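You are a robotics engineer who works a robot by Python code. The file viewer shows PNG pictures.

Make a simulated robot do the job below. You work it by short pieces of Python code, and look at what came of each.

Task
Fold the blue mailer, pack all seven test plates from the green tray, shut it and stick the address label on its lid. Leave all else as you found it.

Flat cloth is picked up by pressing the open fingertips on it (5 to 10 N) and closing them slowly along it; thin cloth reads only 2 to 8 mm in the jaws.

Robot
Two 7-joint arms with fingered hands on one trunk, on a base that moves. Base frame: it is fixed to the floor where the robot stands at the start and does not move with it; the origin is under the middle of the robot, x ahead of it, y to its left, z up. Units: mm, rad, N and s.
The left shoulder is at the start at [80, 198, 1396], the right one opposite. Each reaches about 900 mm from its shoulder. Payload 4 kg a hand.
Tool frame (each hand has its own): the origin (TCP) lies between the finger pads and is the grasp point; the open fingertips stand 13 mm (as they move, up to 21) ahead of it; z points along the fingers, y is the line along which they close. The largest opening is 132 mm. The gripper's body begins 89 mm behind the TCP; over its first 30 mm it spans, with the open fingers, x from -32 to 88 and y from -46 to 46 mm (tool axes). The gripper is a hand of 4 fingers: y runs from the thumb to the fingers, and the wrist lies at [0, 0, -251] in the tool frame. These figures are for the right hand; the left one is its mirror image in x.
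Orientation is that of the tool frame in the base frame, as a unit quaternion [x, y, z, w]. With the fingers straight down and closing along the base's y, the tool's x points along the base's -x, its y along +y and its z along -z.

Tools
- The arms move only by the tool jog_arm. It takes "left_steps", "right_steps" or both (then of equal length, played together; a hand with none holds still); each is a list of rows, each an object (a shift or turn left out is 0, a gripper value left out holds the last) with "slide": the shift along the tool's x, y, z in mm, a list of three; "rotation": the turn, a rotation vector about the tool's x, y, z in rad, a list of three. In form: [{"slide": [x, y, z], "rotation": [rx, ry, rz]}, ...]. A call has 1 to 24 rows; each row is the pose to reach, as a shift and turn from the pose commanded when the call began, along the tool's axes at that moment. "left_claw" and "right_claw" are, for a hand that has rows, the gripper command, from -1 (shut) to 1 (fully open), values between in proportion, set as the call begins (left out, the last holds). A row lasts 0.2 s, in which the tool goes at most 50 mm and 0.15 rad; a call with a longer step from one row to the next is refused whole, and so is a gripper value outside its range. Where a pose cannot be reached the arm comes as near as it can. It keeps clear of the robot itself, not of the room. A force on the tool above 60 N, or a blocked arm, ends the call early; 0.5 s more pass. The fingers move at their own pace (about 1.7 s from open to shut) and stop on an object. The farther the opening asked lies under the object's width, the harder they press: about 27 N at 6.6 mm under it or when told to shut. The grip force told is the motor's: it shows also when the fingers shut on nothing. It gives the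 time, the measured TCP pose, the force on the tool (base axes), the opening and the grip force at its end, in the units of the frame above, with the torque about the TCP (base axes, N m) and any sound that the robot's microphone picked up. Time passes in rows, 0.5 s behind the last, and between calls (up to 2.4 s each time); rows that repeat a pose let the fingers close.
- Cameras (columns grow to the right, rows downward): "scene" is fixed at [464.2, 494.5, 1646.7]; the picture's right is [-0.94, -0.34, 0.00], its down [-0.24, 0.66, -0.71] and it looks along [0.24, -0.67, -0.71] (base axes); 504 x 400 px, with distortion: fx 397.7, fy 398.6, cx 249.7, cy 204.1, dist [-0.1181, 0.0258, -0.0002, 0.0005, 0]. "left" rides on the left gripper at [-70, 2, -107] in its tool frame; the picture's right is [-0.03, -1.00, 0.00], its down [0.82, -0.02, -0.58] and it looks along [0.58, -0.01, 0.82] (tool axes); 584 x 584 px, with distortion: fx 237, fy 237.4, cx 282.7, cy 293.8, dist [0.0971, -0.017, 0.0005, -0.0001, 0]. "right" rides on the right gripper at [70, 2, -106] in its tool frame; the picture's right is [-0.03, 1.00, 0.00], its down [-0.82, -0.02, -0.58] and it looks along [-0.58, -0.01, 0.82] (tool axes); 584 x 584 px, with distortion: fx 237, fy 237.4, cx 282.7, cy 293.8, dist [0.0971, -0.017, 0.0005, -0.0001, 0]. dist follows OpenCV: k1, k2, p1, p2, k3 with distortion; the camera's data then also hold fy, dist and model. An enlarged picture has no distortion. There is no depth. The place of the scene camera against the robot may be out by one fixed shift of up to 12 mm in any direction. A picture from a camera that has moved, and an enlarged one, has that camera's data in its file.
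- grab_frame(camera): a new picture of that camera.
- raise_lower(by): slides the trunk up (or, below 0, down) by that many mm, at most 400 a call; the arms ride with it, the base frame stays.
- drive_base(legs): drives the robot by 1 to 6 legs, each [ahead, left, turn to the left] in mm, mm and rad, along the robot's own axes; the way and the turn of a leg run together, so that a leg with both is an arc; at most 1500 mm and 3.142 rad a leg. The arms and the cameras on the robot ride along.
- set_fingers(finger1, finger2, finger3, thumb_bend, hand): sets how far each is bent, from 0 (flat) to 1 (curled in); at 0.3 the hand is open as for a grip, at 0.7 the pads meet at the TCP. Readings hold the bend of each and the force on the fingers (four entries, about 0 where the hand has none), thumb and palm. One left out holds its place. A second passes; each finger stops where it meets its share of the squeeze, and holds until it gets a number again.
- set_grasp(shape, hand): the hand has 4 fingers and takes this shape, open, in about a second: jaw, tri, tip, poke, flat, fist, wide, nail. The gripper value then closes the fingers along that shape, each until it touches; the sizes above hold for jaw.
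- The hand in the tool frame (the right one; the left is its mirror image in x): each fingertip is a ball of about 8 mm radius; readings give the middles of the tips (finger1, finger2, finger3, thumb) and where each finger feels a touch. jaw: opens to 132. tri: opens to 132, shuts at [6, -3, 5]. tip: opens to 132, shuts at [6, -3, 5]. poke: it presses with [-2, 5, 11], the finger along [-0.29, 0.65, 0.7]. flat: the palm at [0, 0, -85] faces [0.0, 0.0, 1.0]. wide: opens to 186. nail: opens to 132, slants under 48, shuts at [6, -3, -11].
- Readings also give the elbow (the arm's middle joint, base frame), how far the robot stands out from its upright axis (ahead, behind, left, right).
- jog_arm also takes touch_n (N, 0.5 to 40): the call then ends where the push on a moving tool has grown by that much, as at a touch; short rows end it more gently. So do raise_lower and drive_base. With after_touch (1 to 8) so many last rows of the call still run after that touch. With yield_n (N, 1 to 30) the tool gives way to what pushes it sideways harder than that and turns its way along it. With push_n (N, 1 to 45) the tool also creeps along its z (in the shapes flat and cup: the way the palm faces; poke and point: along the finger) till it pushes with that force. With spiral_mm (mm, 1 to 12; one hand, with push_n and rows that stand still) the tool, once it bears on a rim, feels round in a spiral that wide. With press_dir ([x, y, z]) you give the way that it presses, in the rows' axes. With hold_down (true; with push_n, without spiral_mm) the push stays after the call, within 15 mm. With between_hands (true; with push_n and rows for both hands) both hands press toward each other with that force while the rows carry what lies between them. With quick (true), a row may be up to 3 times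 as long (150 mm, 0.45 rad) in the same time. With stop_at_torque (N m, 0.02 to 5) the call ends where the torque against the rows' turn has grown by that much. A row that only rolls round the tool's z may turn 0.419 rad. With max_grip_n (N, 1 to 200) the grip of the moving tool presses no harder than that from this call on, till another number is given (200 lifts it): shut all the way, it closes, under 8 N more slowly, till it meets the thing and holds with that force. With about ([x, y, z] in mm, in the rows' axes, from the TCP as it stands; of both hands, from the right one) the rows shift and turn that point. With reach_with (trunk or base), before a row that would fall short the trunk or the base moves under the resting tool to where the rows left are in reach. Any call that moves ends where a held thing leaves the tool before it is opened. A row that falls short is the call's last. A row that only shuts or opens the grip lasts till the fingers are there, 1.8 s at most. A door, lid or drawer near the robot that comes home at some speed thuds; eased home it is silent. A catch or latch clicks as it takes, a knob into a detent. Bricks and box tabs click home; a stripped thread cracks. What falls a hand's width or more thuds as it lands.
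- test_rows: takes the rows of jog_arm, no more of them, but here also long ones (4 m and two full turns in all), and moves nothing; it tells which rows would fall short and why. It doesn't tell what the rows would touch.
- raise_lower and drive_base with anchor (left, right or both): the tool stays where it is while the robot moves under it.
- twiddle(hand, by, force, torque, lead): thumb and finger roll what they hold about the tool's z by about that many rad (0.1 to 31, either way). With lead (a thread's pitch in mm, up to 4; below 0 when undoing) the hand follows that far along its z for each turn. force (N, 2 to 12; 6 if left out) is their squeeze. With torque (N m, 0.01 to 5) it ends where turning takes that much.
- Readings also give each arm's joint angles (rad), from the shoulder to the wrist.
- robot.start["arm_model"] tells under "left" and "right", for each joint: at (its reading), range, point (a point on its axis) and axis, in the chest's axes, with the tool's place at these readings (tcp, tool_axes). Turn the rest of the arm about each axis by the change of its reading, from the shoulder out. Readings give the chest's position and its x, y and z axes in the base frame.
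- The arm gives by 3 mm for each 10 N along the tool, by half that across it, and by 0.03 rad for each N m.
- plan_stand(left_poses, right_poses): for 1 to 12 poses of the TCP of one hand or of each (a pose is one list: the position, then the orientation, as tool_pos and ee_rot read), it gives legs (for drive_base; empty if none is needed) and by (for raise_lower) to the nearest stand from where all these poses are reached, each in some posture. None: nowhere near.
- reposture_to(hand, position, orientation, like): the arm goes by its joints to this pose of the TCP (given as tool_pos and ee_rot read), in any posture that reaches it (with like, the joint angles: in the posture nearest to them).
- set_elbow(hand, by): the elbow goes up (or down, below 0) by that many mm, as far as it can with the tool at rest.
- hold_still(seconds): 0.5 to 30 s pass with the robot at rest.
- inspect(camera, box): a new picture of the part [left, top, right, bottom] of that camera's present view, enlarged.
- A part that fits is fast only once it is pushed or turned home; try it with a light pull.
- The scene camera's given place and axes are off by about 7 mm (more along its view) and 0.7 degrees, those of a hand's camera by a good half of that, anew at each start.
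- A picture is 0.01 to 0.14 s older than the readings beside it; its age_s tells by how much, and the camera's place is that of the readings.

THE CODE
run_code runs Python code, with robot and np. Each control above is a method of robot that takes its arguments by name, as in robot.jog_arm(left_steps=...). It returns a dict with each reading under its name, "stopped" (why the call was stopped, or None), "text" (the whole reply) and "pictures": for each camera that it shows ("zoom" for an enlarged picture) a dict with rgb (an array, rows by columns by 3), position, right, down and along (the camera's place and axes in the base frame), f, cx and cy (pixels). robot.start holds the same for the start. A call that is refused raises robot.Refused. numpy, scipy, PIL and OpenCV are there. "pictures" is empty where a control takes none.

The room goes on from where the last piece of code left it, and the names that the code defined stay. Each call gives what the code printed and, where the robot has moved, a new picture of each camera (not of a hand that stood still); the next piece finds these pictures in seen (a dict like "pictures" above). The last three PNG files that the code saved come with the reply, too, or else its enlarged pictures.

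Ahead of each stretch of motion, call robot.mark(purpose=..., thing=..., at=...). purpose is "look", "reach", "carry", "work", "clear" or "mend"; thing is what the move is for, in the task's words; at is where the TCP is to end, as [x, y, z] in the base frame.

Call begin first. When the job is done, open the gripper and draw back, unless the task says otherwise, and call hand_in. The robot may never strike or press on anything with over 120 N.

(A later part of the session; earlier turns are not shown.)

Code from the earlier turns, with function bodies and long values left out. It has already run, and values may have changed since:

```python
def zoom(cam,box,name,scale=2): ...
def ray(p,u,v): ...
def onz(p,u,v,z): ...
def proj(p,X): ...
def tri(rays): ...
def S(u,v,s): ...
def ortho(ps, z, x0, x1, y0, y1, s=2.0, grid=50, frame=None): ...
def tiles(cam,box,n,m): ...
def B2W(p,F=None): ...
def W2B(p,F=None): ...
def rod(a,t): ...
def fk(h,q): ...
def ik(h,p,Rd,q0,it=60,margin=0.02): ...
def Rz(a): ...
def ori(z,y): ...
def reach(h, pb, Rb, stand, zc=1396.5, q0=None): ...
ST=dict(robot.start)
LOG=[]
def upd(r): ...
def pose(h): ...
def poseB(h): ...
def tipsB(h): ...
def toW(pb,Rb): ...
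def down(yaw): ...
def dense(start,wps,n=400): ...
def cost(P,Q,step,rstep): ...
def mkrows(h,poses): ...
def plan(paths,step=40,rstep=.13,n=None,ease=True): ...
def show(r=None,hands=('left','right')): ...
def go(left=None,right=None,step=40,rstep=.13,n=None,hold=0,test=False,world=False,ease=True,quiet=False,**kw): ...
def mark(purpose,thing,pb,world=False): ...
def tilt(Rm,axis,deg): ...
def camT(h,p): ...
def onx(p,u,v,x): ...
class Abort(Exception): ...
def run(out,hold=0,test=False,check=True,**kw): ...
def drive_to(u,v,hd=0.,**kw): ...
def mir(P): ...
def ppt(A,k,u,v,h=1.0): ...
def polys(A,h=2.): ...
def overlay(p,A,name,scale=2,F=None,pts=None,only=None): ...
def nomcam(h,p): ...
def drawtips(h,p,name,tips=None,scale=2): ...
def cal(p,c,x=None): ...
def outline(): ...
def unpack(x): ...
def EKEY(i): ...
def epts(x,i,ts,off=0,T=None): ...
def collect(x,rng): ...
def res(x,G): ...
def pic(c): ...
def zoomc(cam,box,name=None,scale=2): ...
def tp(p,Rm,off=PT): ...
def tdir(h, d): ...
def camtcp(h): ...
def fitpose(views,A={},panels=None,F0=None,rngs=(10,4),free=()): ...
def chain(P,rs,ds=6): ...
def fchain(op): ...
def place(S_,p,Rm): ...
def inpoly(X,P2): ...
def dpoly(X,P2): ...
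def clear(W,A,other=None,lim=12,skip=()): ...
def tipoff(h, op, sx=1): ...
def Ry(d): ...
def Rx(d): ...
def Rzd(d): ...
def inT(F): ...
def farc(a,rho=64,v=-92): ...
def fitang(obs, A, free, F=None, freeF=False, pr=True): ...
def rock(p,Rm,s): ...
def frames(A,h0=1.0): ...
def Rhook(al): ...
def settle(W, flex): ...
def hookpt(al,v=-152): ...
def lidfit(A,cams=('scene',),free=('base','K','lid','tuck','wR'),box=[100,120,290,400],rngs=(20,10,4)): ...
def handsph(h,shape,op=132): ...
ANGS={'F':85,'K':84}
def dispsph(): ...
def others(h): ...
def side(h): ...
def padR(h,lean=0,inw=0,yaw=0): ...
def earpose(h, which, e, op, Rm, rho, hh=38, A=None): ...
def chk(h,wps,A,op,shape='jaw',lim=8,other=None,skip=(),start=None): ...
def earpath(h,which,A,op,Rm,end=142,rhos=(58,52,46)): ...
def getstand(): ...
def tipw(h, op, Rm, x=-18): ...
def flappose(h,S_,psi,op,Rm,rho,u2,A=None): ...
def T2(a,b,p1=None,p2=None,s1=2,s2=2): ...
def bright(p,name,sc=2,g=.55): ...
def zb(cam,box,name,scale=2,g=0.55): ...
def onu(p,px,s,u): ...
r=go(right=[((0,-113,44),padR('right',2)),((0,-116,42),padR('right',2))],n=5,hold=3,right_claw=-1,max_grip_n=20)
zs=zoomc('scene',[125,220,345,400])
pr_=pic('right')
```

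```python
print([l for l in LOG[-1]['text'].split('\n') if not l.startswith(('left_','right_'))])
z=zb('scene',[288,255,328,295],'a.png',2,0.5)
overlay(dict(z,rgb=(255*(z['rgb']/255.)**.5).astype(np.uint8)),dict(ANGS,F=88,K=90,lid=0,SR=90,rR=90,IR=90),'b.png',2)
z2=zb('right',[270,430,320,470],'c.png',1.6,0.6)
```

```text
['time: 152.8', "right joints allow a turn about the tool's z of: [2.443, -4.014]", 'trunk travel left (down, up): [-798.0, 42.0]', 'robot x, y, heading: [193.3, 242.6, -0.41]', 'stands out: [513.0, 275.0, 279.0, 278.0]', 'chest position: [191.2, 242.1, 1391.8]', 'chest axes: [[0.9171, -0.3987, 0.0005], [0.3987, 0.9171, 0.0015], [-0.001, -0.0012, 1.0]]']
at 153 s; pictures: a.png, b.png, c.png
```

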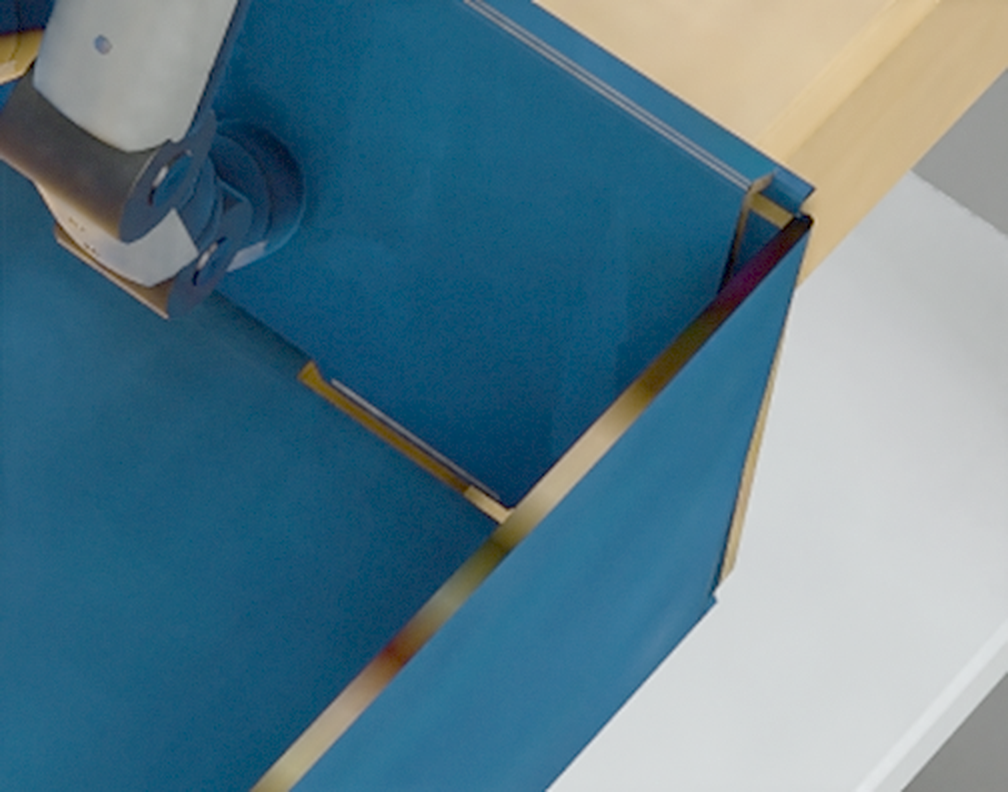

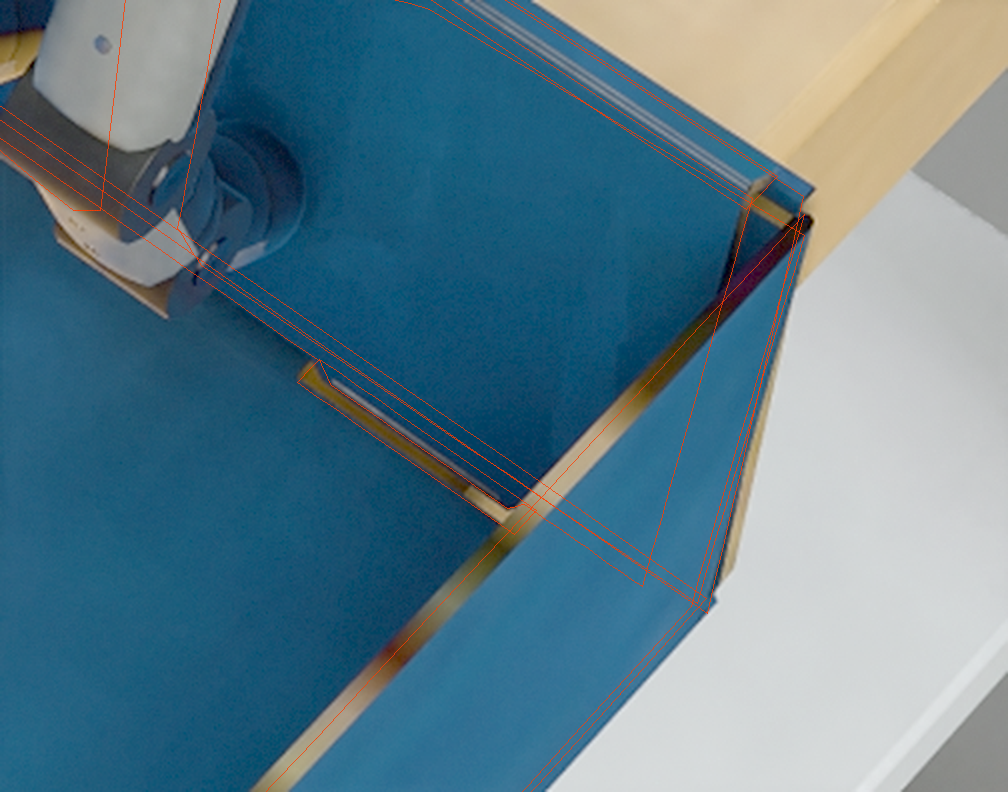

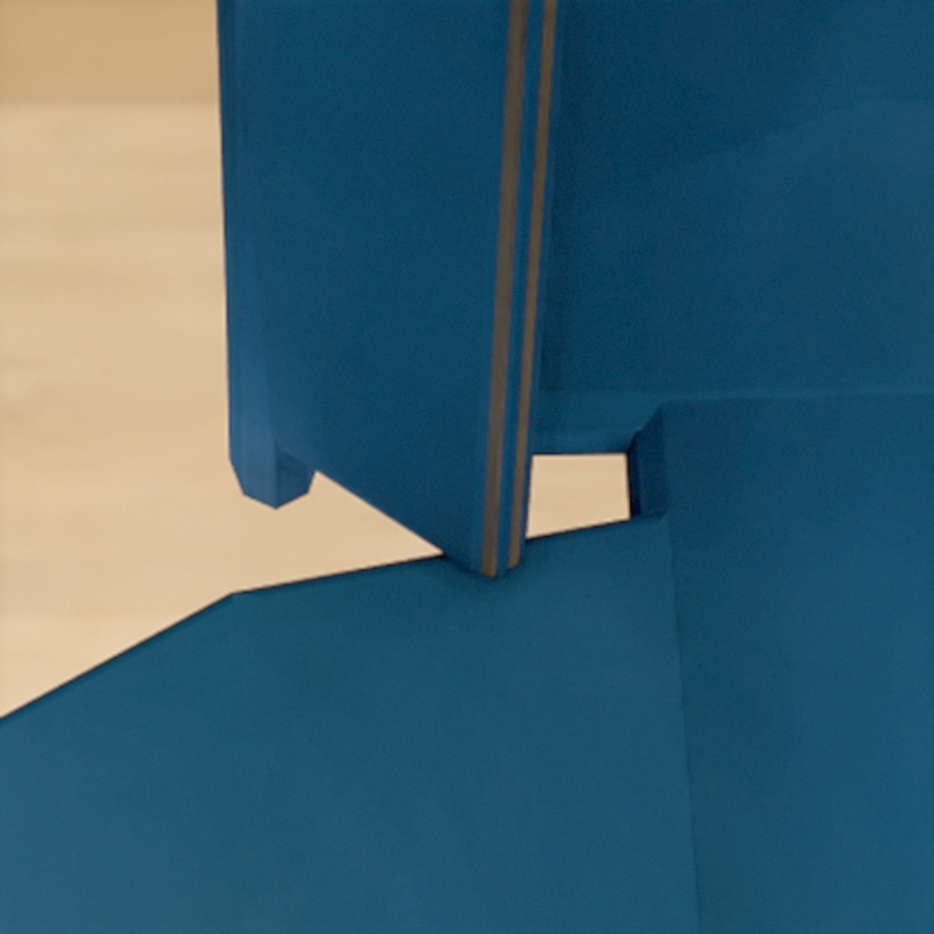

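```python
za=zb('scene',[298,271,312,285],'a.png',2,0.45)
zc=zb('scene',[313,259,325,271],'b.png',2,0.5)
obs=[(z,(330,382),2,'IR',(-28.6,-289.1,-.2)),(z,(508,508),2,'IR',(-54.3,-289.1,-.2)),(z,(752,190),2,'rR',(-76,-207.2,1)),(z,(808,192),2,'SR',(-79.9,-201.3,1)),(z,(806,220),2,'F',(-158.9,-117.9,1)),(z,(728,572),2,'SR',(-79.9,-121,1)),(z,(298,378),2,'base',(-25.5,-111.5,2.2)),
(z2,(275,490),1.6,'SR',(79.9,-201.3,0.5)),(z2,(495,575),1.6,'rR',(76,-207.2,-.2)),(z2,(628,452),1.6,'K',(159.9,-109.5,1))]
a,f=fitang(obs,dict(ANGS,F=88,K=90,lid=0,SR=90,rR=60,IR=120),['F','SR','rR','IR'],freeF=True)
print(ppt(a,'IR',-40,-289.1).round(1),ppt(a,'IR',0,-207.2).round(1))
q=pic('right');zd=zb('right',[255,0,345,60],'c.png',1.6,0.6)
```

```text
{'F': 88.3, 'SR': 91.1, 'rR': 58.1, 'IR': 121.2} res [0.9 1.1 0.8 0.4 1.6 2.4 0.3 2.5 2.  2.8] [-1.3  0.1 13.6]
[ -40.  -113.3    4. ] [   0.  -112.8   85.9]
at 153 s; pictures: a.png, b.png, c.png
```

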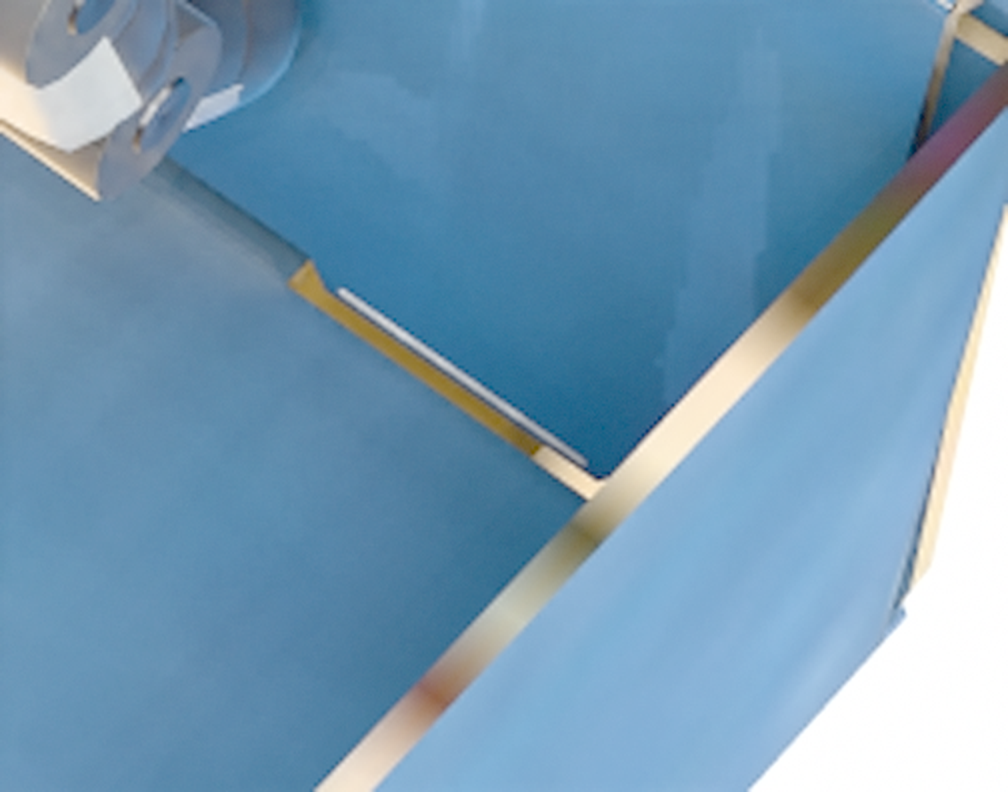

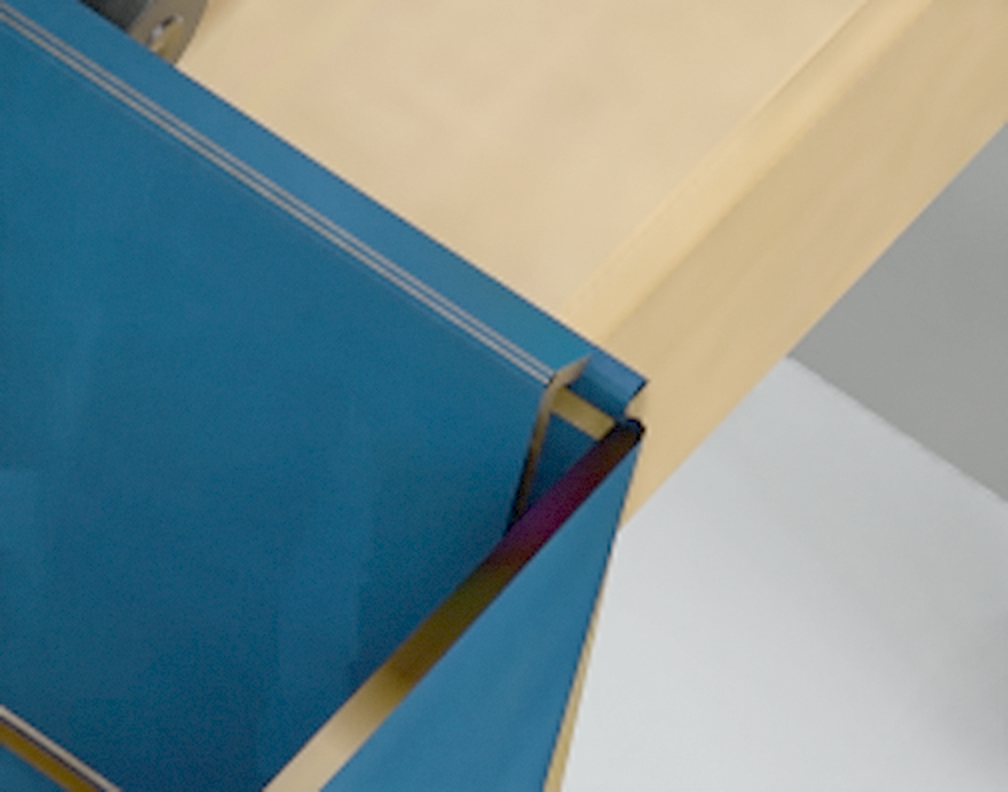

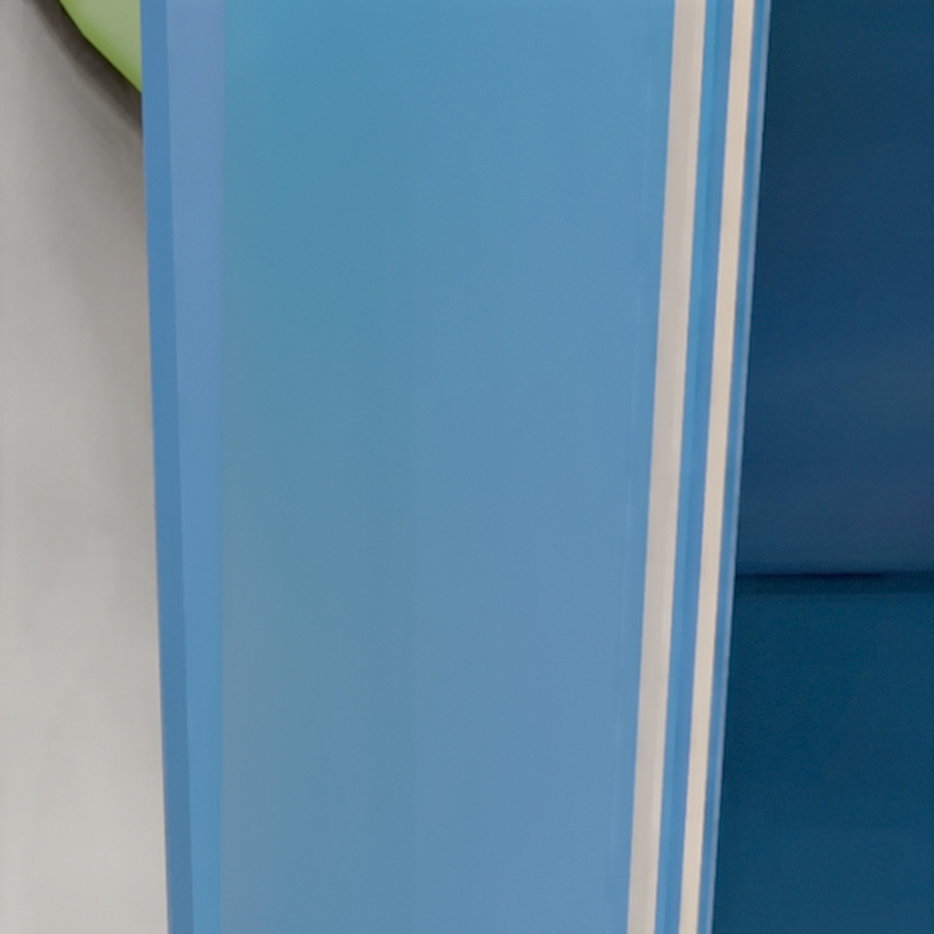

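```python
BF=f;ANGS.update(a);ANGS.update(F=88.3,K=90,lid=0,eFL=92,eKL=91,eFR=90,eKR=90)
print(poseB('right')[0].round(1),tipsB('right').round(1))
for ln in (35,45):
    Rm=padR('right',ln)
    w=[((0,-118,62),padR('right',ln/2)),((0,-118,90),Rm)]
    go(right=w,test=True)
    print((Rm@np.array([18,0,5])).round(1),(Rm@np.array([-18,0,5])).round(1))
    chk('right',w,ANGS,12,skip=('SR','IR','rR','eFR','eKR'))
```

```text
[  -0.4 -120.3   41.9] [[ -18.2 -106.    39.4]
 [  18.4 -106.1   39.9]
 [  17.5 -125.5   40.4]
 [ -19.7 -124.7   38.6]]
TEST 6 rows: every row is in reach
[-11.9   0.  -14.4] [17.6 -0.   6.2]
closest: {}
TEST 7 rows: every row is in reach
[ -9.2   0.  -16.3] [16.3 -0.   9.2]
closest: {}
at 153 s; pictures: scene
```

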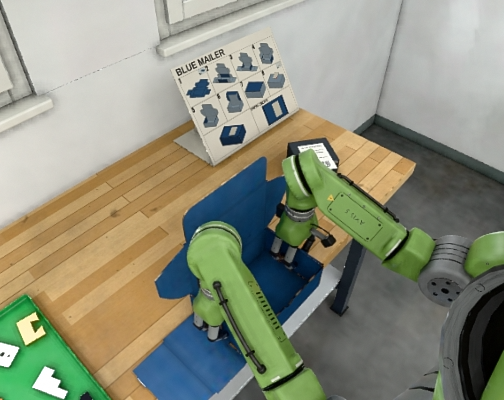

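```python
R45=padR('right',45)
w=[((0,-117,42),padR('right',2)),((0,-116.5,50),padR('right',12)),((0,-116.5,68),padR('right',30)),((0,-116.5,89),R45)]
mark('reach','top of the right double wall',w[-1][0])
rows=plan({'right':[toW(*x) for x in w]},step=30,rstep=.11)['right']
rows=[toW(*w[0])]+rows
r=run({'right':rows},right_claw=2*15/186-1);show(r)
print(tipsB('right').round(1),ST.get('right_touch'))
z=zb('scene',[270,215,345,295],'a.png',2,0.5)
pr_=pic('right');bright(pr_,'b.png')
```

```text
stopped: None | t 155.7
  > right joints allow a turn about the tool's z of: [1.571, -4.538]
left B [  3.9 112.3  36.9] z [ 0.03 -0.   -1.  ] y [-0.01 -1.    0.  ] F [ 0.1 -1.7 18.4] open 2.6 ff [11.2, 14.4, 14.9, 0.0, 11.5, 0.0] q [-0.26 -0.08  0.48  1.57  2.14  2.52  0.86]
right B [   0.6 -113.7   89.9] z [ 0.71 -0.   -0.7 ] y [0. 1. 0.] F [ 0.6 -1.  -0.2] open 15.2 ff [0.4, 0.0, 0.1, 0.1, 0.9, 0.1] q [-0.3  -0.56  0.34  2.13  2.55  1.36  1.46]
[[  -7.9  -94.4   72.6]
 [  17.2  -93.7   99.6]
 [  16.6 -124.8   98.6]
 [  -9.1 -126.3   72.7]] [[21.0, 14.9, 8.7], None, None, [18.6, -5.9, 4.9]]
at 156 s; pictures: scene, right, a.png, b.png
```

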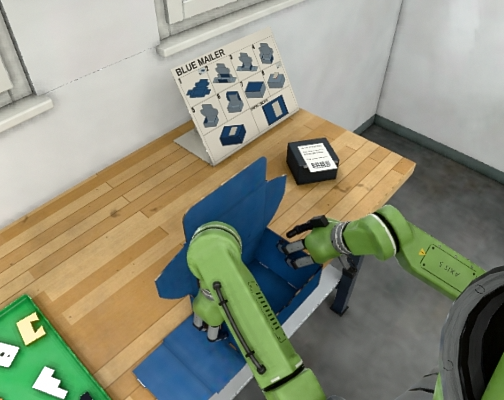

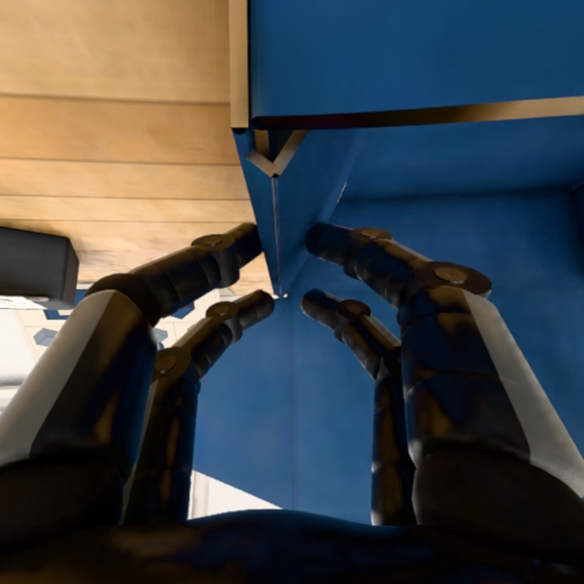

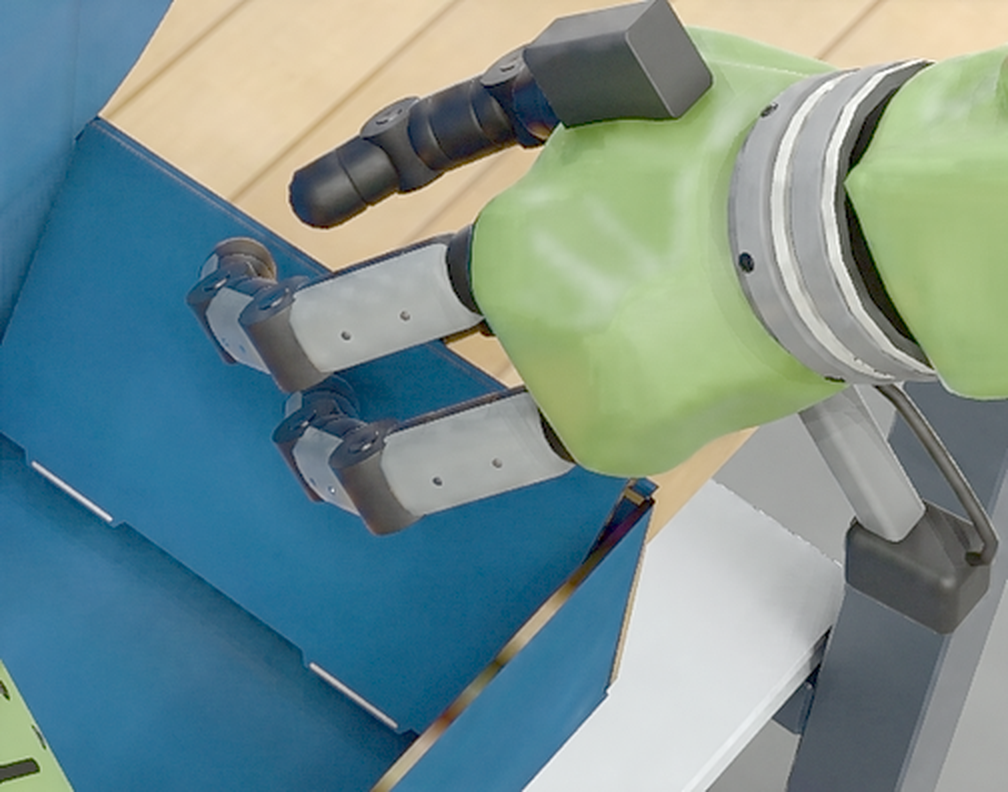

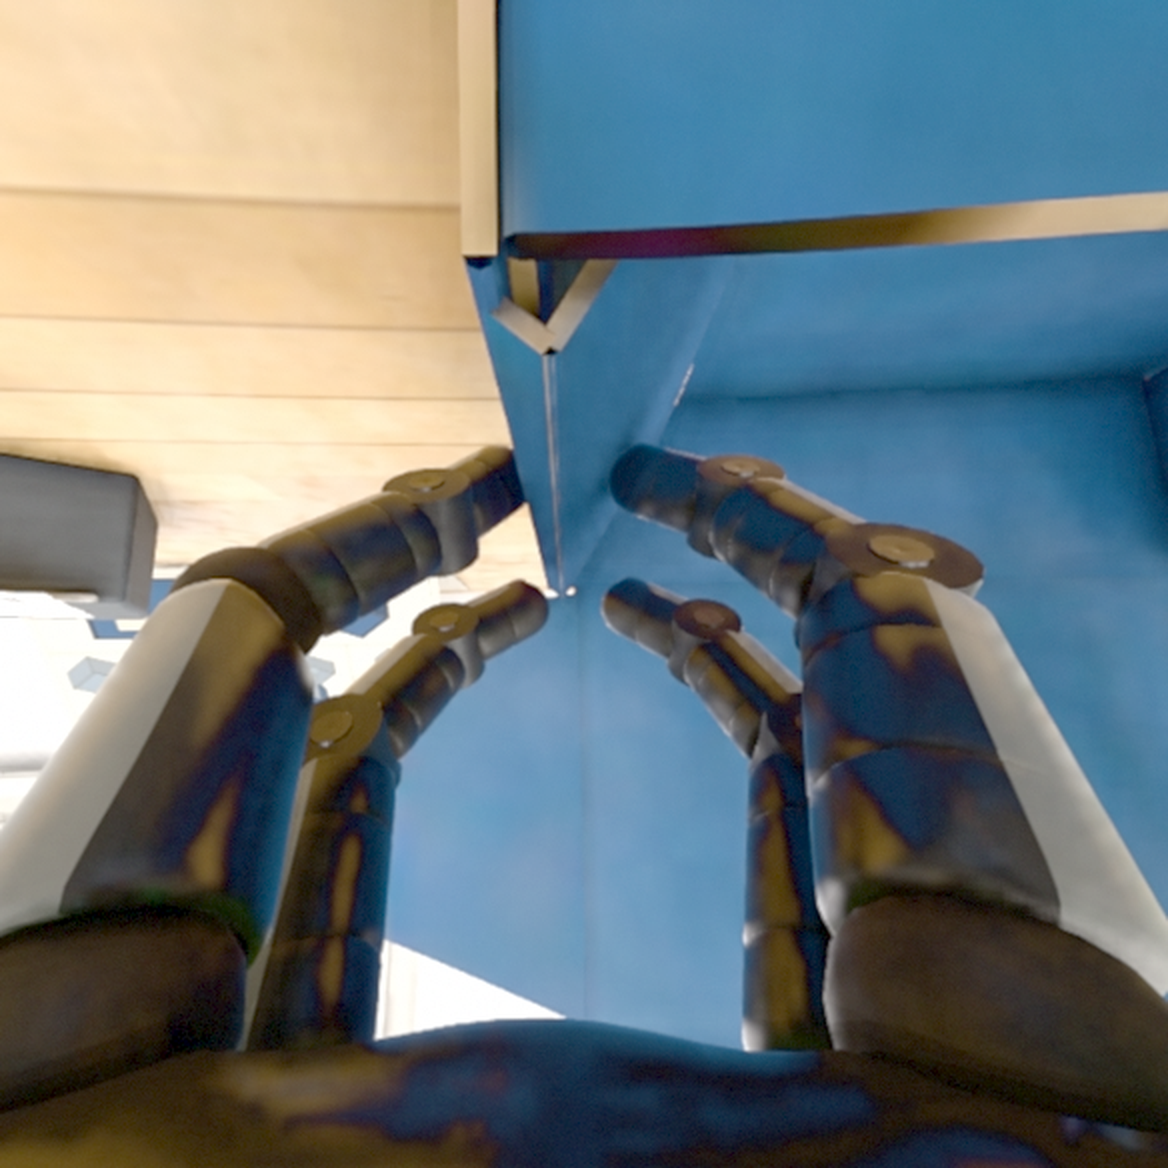

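```python
z=zb('right',[220,100,330,210],'a.png',2,0.55)
for px in [(300,310),(455,620),(600,770),(860,345),(440,330)]: print(px,onu(z,px,2,-76).round(1))
print(W2B(z['position']).round(1), ST['right_bend'])
```

```text
(300, 310) [ -76.  -116.7   81.9]
(455, 620) [ -76.  -114.1   87.6]
(600, 770) [ -76.  -111.9   90.3]
(860, 345) [ -76.  -107.6   82.9]
(440, 330) [ -76.  -114.4   82.4]
[-112.6 -110.7  116.2] [0.63, 0.63, 0.69, 0.67]
at 156 s; pictures: a.png
```

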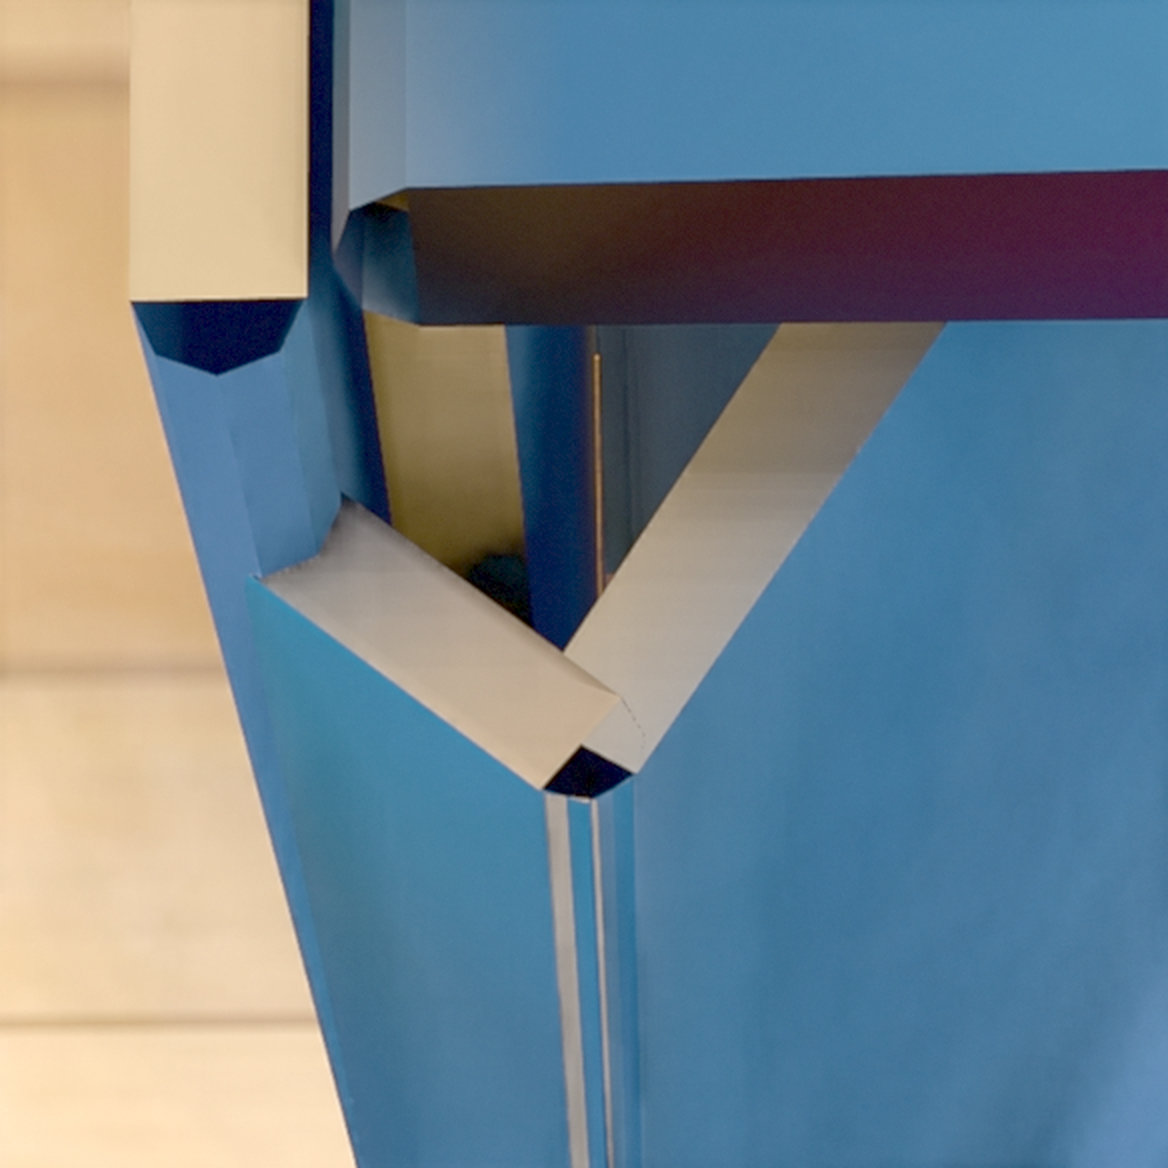

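```python
mark('work','right inner flap: tabs into the slots',(0,-117,88))
p,Rm=poseB('right')
r=go(right=[(p+[0,-3.5,-1.5],Rm)],n=2,hold=5,right_claw=-1,max_grip_n=20)
print(tipsB('right').round(1),ST.get('right_touch'),ST['right_bend'])
z=zb('right',[200,80,400,280],'a.png',2,0.55)
z=zb('scene',[270,215,345,295],'b.png',2,0.5)
```

```text
stopped: None | t 157.2
  > right joints allow a turn about the tool's z of: [1.571, -4.538]
right B [  -0.4 -116.9   86.9] z [ 0.71 -0.   -0.7 ] y [ 0.  1. -0.] F [ 0.9 -2.2  0.3] open 9.4 ff [14.2, 0.1, 0.1, 0.0, 16.9, 0.0] q [-0.29 -0.56  0.34  2.12  2.56  1.35  1.45]
[[ -11.3 -104.8   71.3]
 [  13.4 -107.9   98. ]
 [  12.9 -118.1   99.1]
 [ -11.8 -124.    71.8]] [[19.3, 8.8, 4.1], None, None, [17.9, -0.9, 3.2]] [0.68, 0.71, 0.74, 0.69]
at 157 s; pictures: scene, right, a.png, b.png
```

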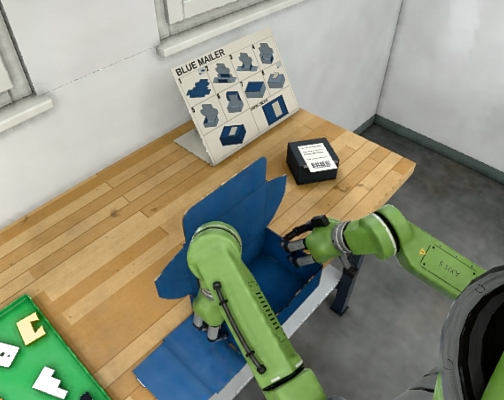

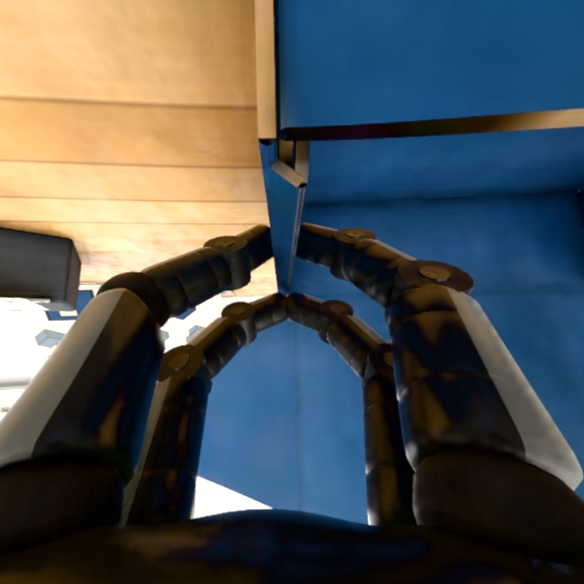

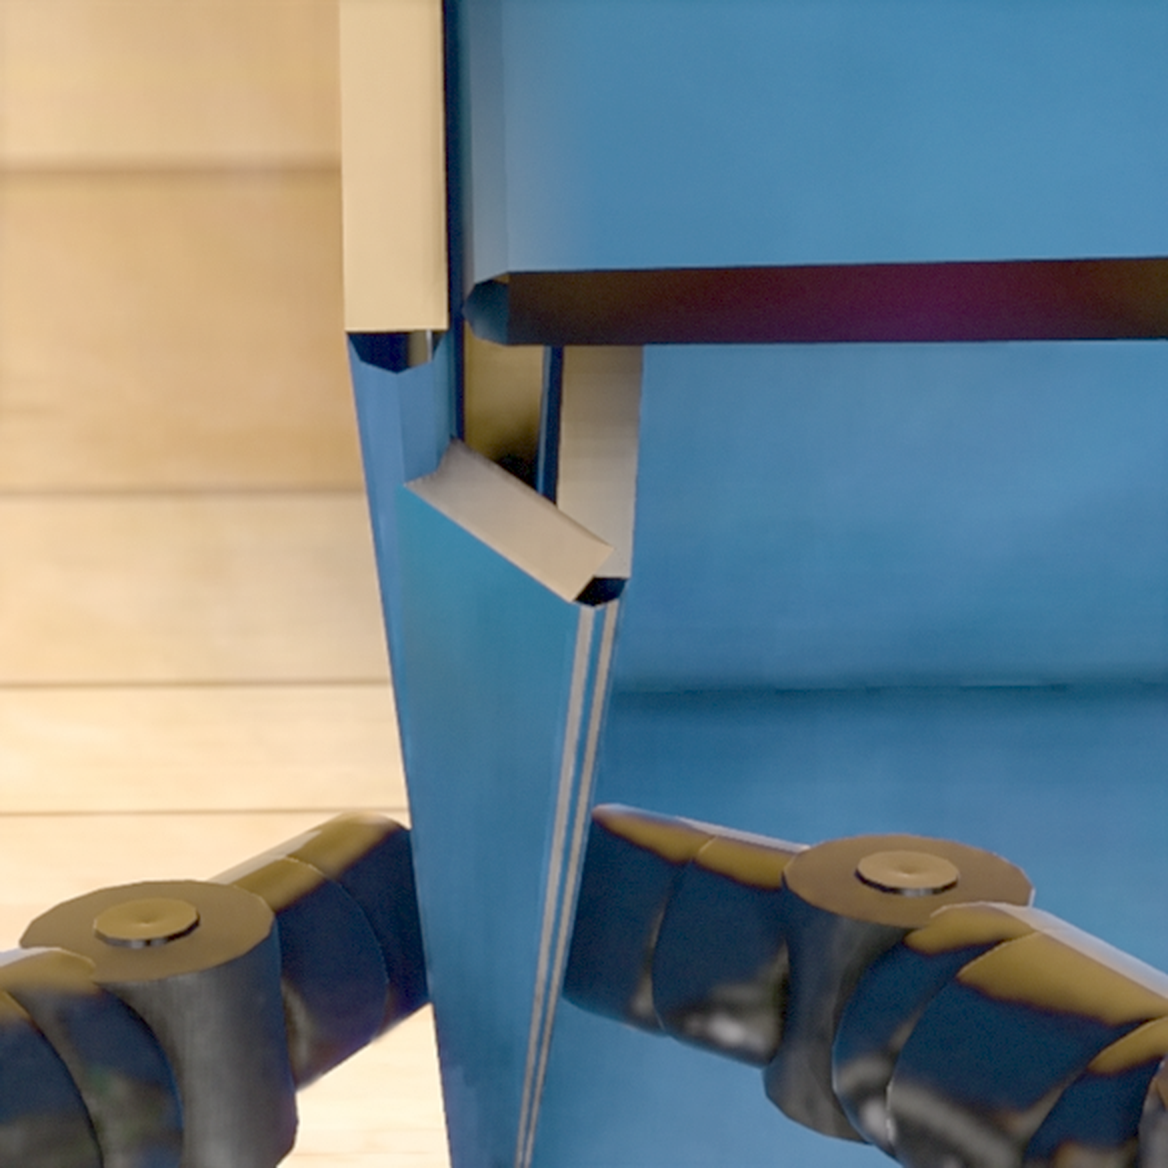

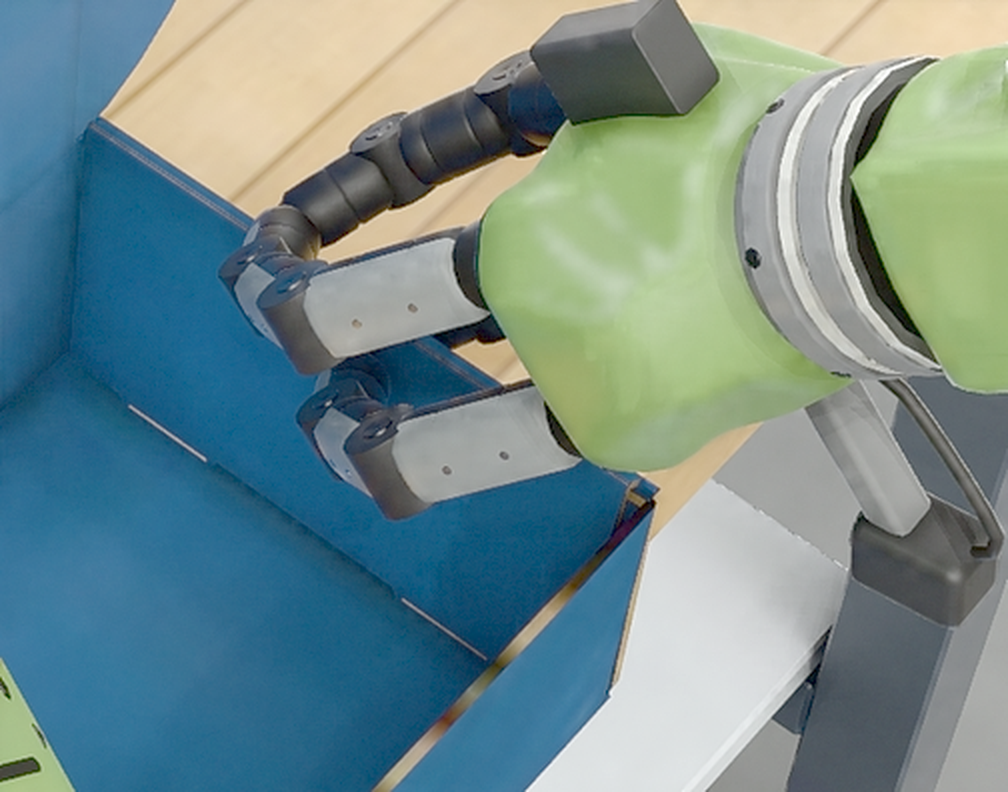

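```python
p,Rm=poseB('right')
mark('work','right inner flap: tabs into the slots',p+[0,0,-8])
r=run({'right':[toW(p+[0,-0.5,-d],Rm) for d in (3,6,9,12,14,16,18)]},touch_n=36);show(r)
print(tipsB('right').round(1),ST.get('right_touch'),ST['right_bend'])
z=zb('right',[200,80,400,280],'a.png',2,0.55)
z=zb('scene',[270,215,345,295],'b.png',2,0.5)
```

```text
stopped: None | t 158.9
  > right joints allow a turn about the tool's z of: [1.396, -4.538]
left B [  3.8 113.3  38.2] z [ 0.03 -0.   -1.  ] y [-0.01 -1.    0.  ] F [ 4.2 -1.6 15.5] open 2.6 ff [11.0, 14.1, 14.3, 0.1, 11.2, 0.0] q [-0.26 -0.08  0.47  1.57  2.14  2.51  0.87]
right B [   0.7 -117.6   84.2] z [ 0.72 -0.01 -0.69] y [ 0.01  1.   -0.  ] F [-3.  -4.5 25.6] open 10.1 ff [18.6, 0.1, 0.0, 0.1, 23.7, 0.0] q [-0.28 -0.56  0.32  2.12  2.58  1.31  1.47]
[[  -9.9 -105.4   68.4]
 [  14.5 -108.5   95.5]
 [  13.9 -118.7   96.5]
 [  -8.8 -123.6   70.2]] [[19.3, 7.8, 2.7], None, None, [16.9, -1.3, 3.2]] [0.68, 0.71, 0.74, 0.69]
at 159 s; pictures: scene, right, a.png, b.png
```

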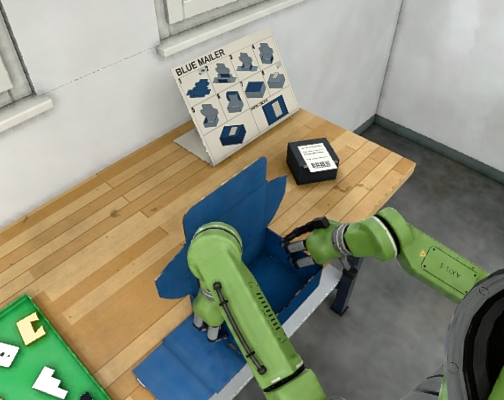

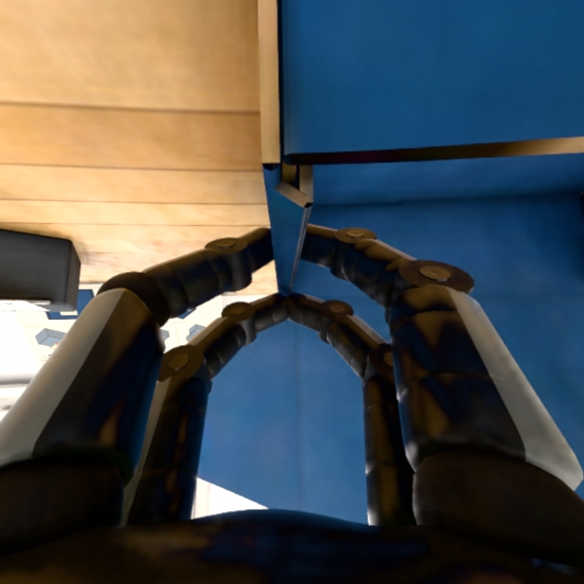

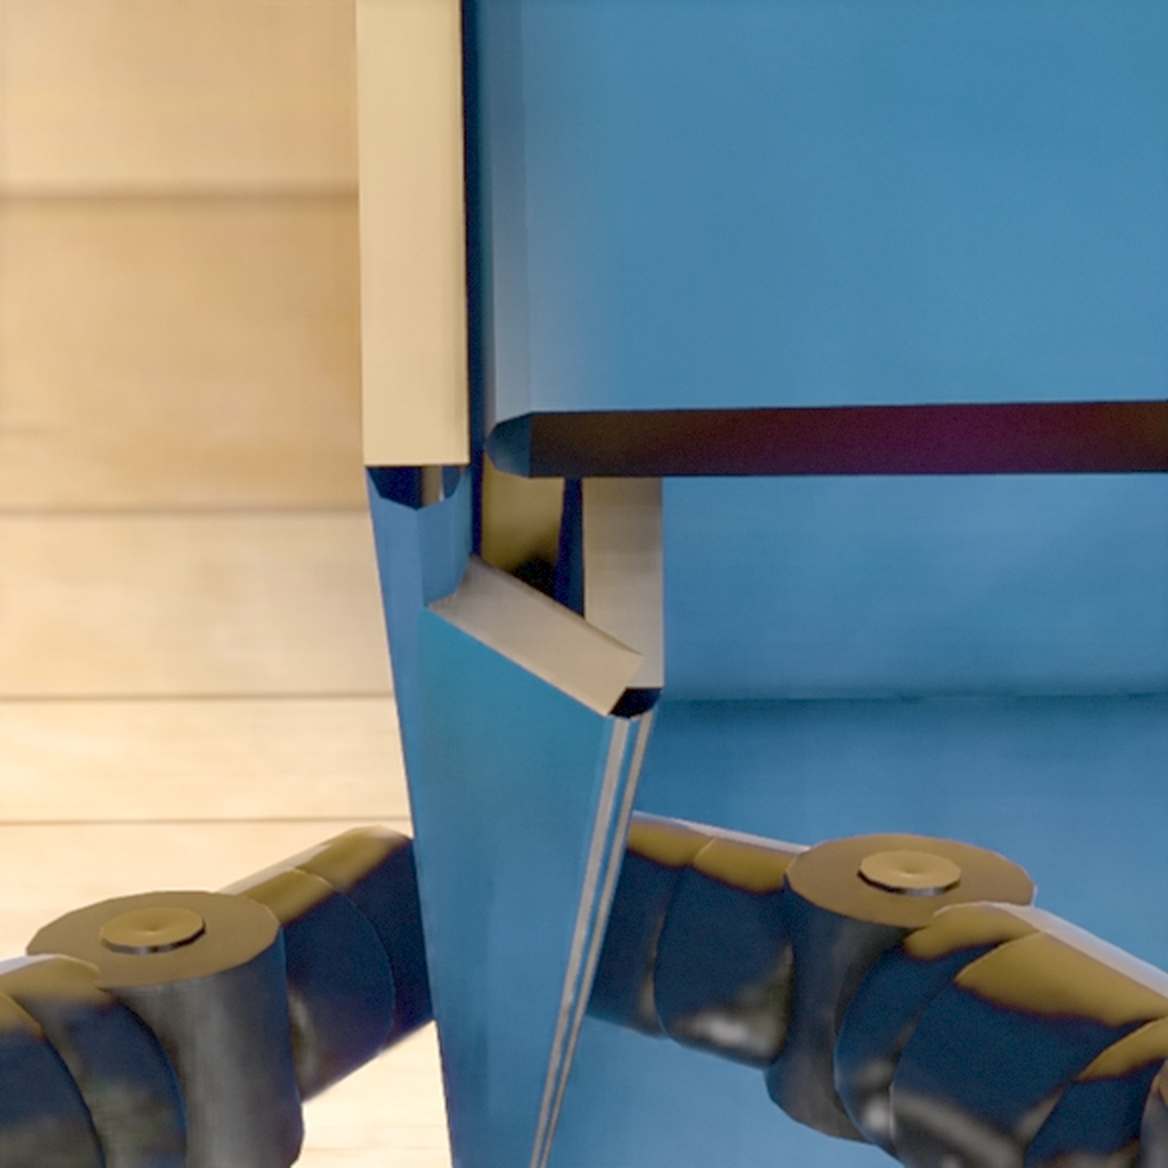

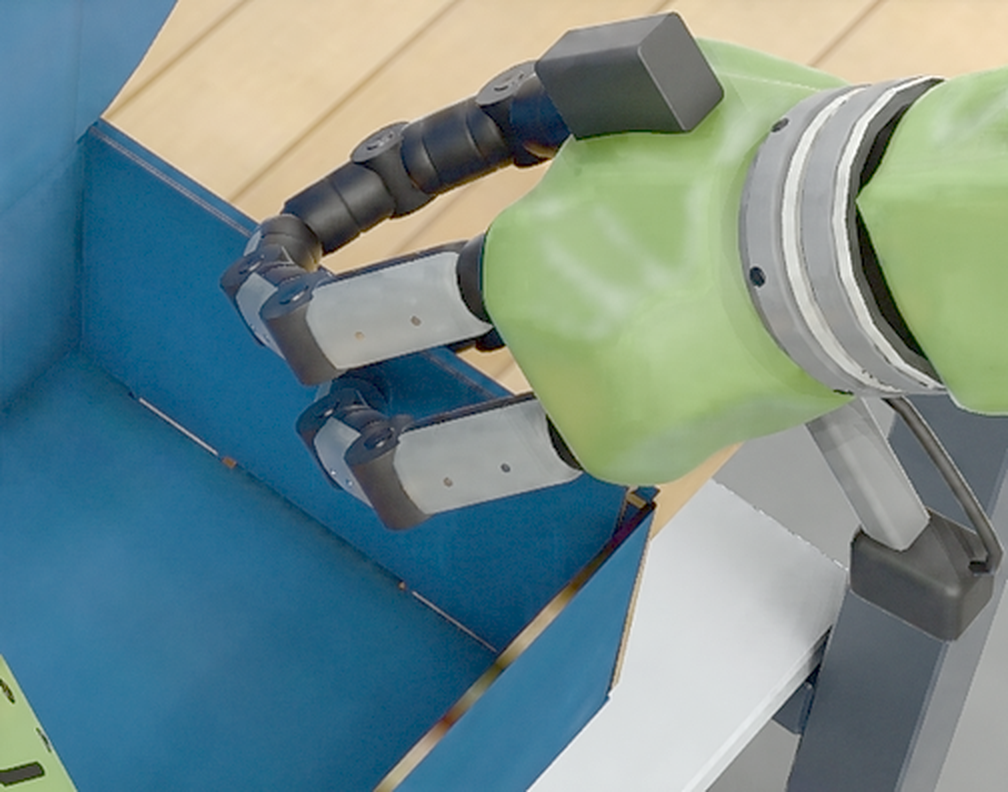

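```python
p,Rm=poseB('right');c=p+Rm@np.array([18,0,4.])
W=[]
for d in (3,6,9,11):
    Rn=Ry(d)@Rm;W.append(toW(c-Rn@np.array([18,0,4.]),Rn))
print((Ry(11)@Rm)[:,2].round(2))
r=run({'right':W},hold=1);show(r)
print(tipsB('right').round(1),ST.get('right_touch'),ST['right_bend'])
z=zb('right',[200,40,400,240],'a.png',2,0.55)
z=zb('scene',[270,215,345,295],'b.png',2,0.5)
```

```text
[ 0.57 -0.01 -0.82]
stopped: None | t 160.0
  > right joints allow a turn about the tool's z of: [1.745, -4.363]
left B [  3.6 113.2  38.3] z [ 0.03 -0.   -1.  ] y [-0.01 -1.    0.  ] F [ 5.1 -1.3 13.2] open 2.9 ff [10.9, 13.8, 14.3, 0.1, 11.2, 0.1] q [-0.26 -0.08  0.47  1.57  2.14  2.51  0.87]
right B [   2.9 -118.9   83.6] z [ 0.59  0.   -0.81] y [0. 1. 0.] F [-5.1 -7.  28.1] open 10.1 ff [16.0, 18.3, 32.3, 0.0, 16.1, 0.1] q [-0.25 -0.48  0.42  2.05  2.52  1.64  1.28]
[[ -10.3 -106.7   69.9]
 [  18.6 -109.2   92.5]
 [  17.4 -119.9   94.8]
 [ -10.6 -124.8   70.7]] [[18.9, 7.8, 3.8], [-15.7, 6.8, 7.2], [-14.7, 3.7, 6.2], [18.5, -1.2, 3.6]] [0.68, 0.7, 0.75, 0.69]
at 160 s; pictures: scene, right, a.png, b.png
```

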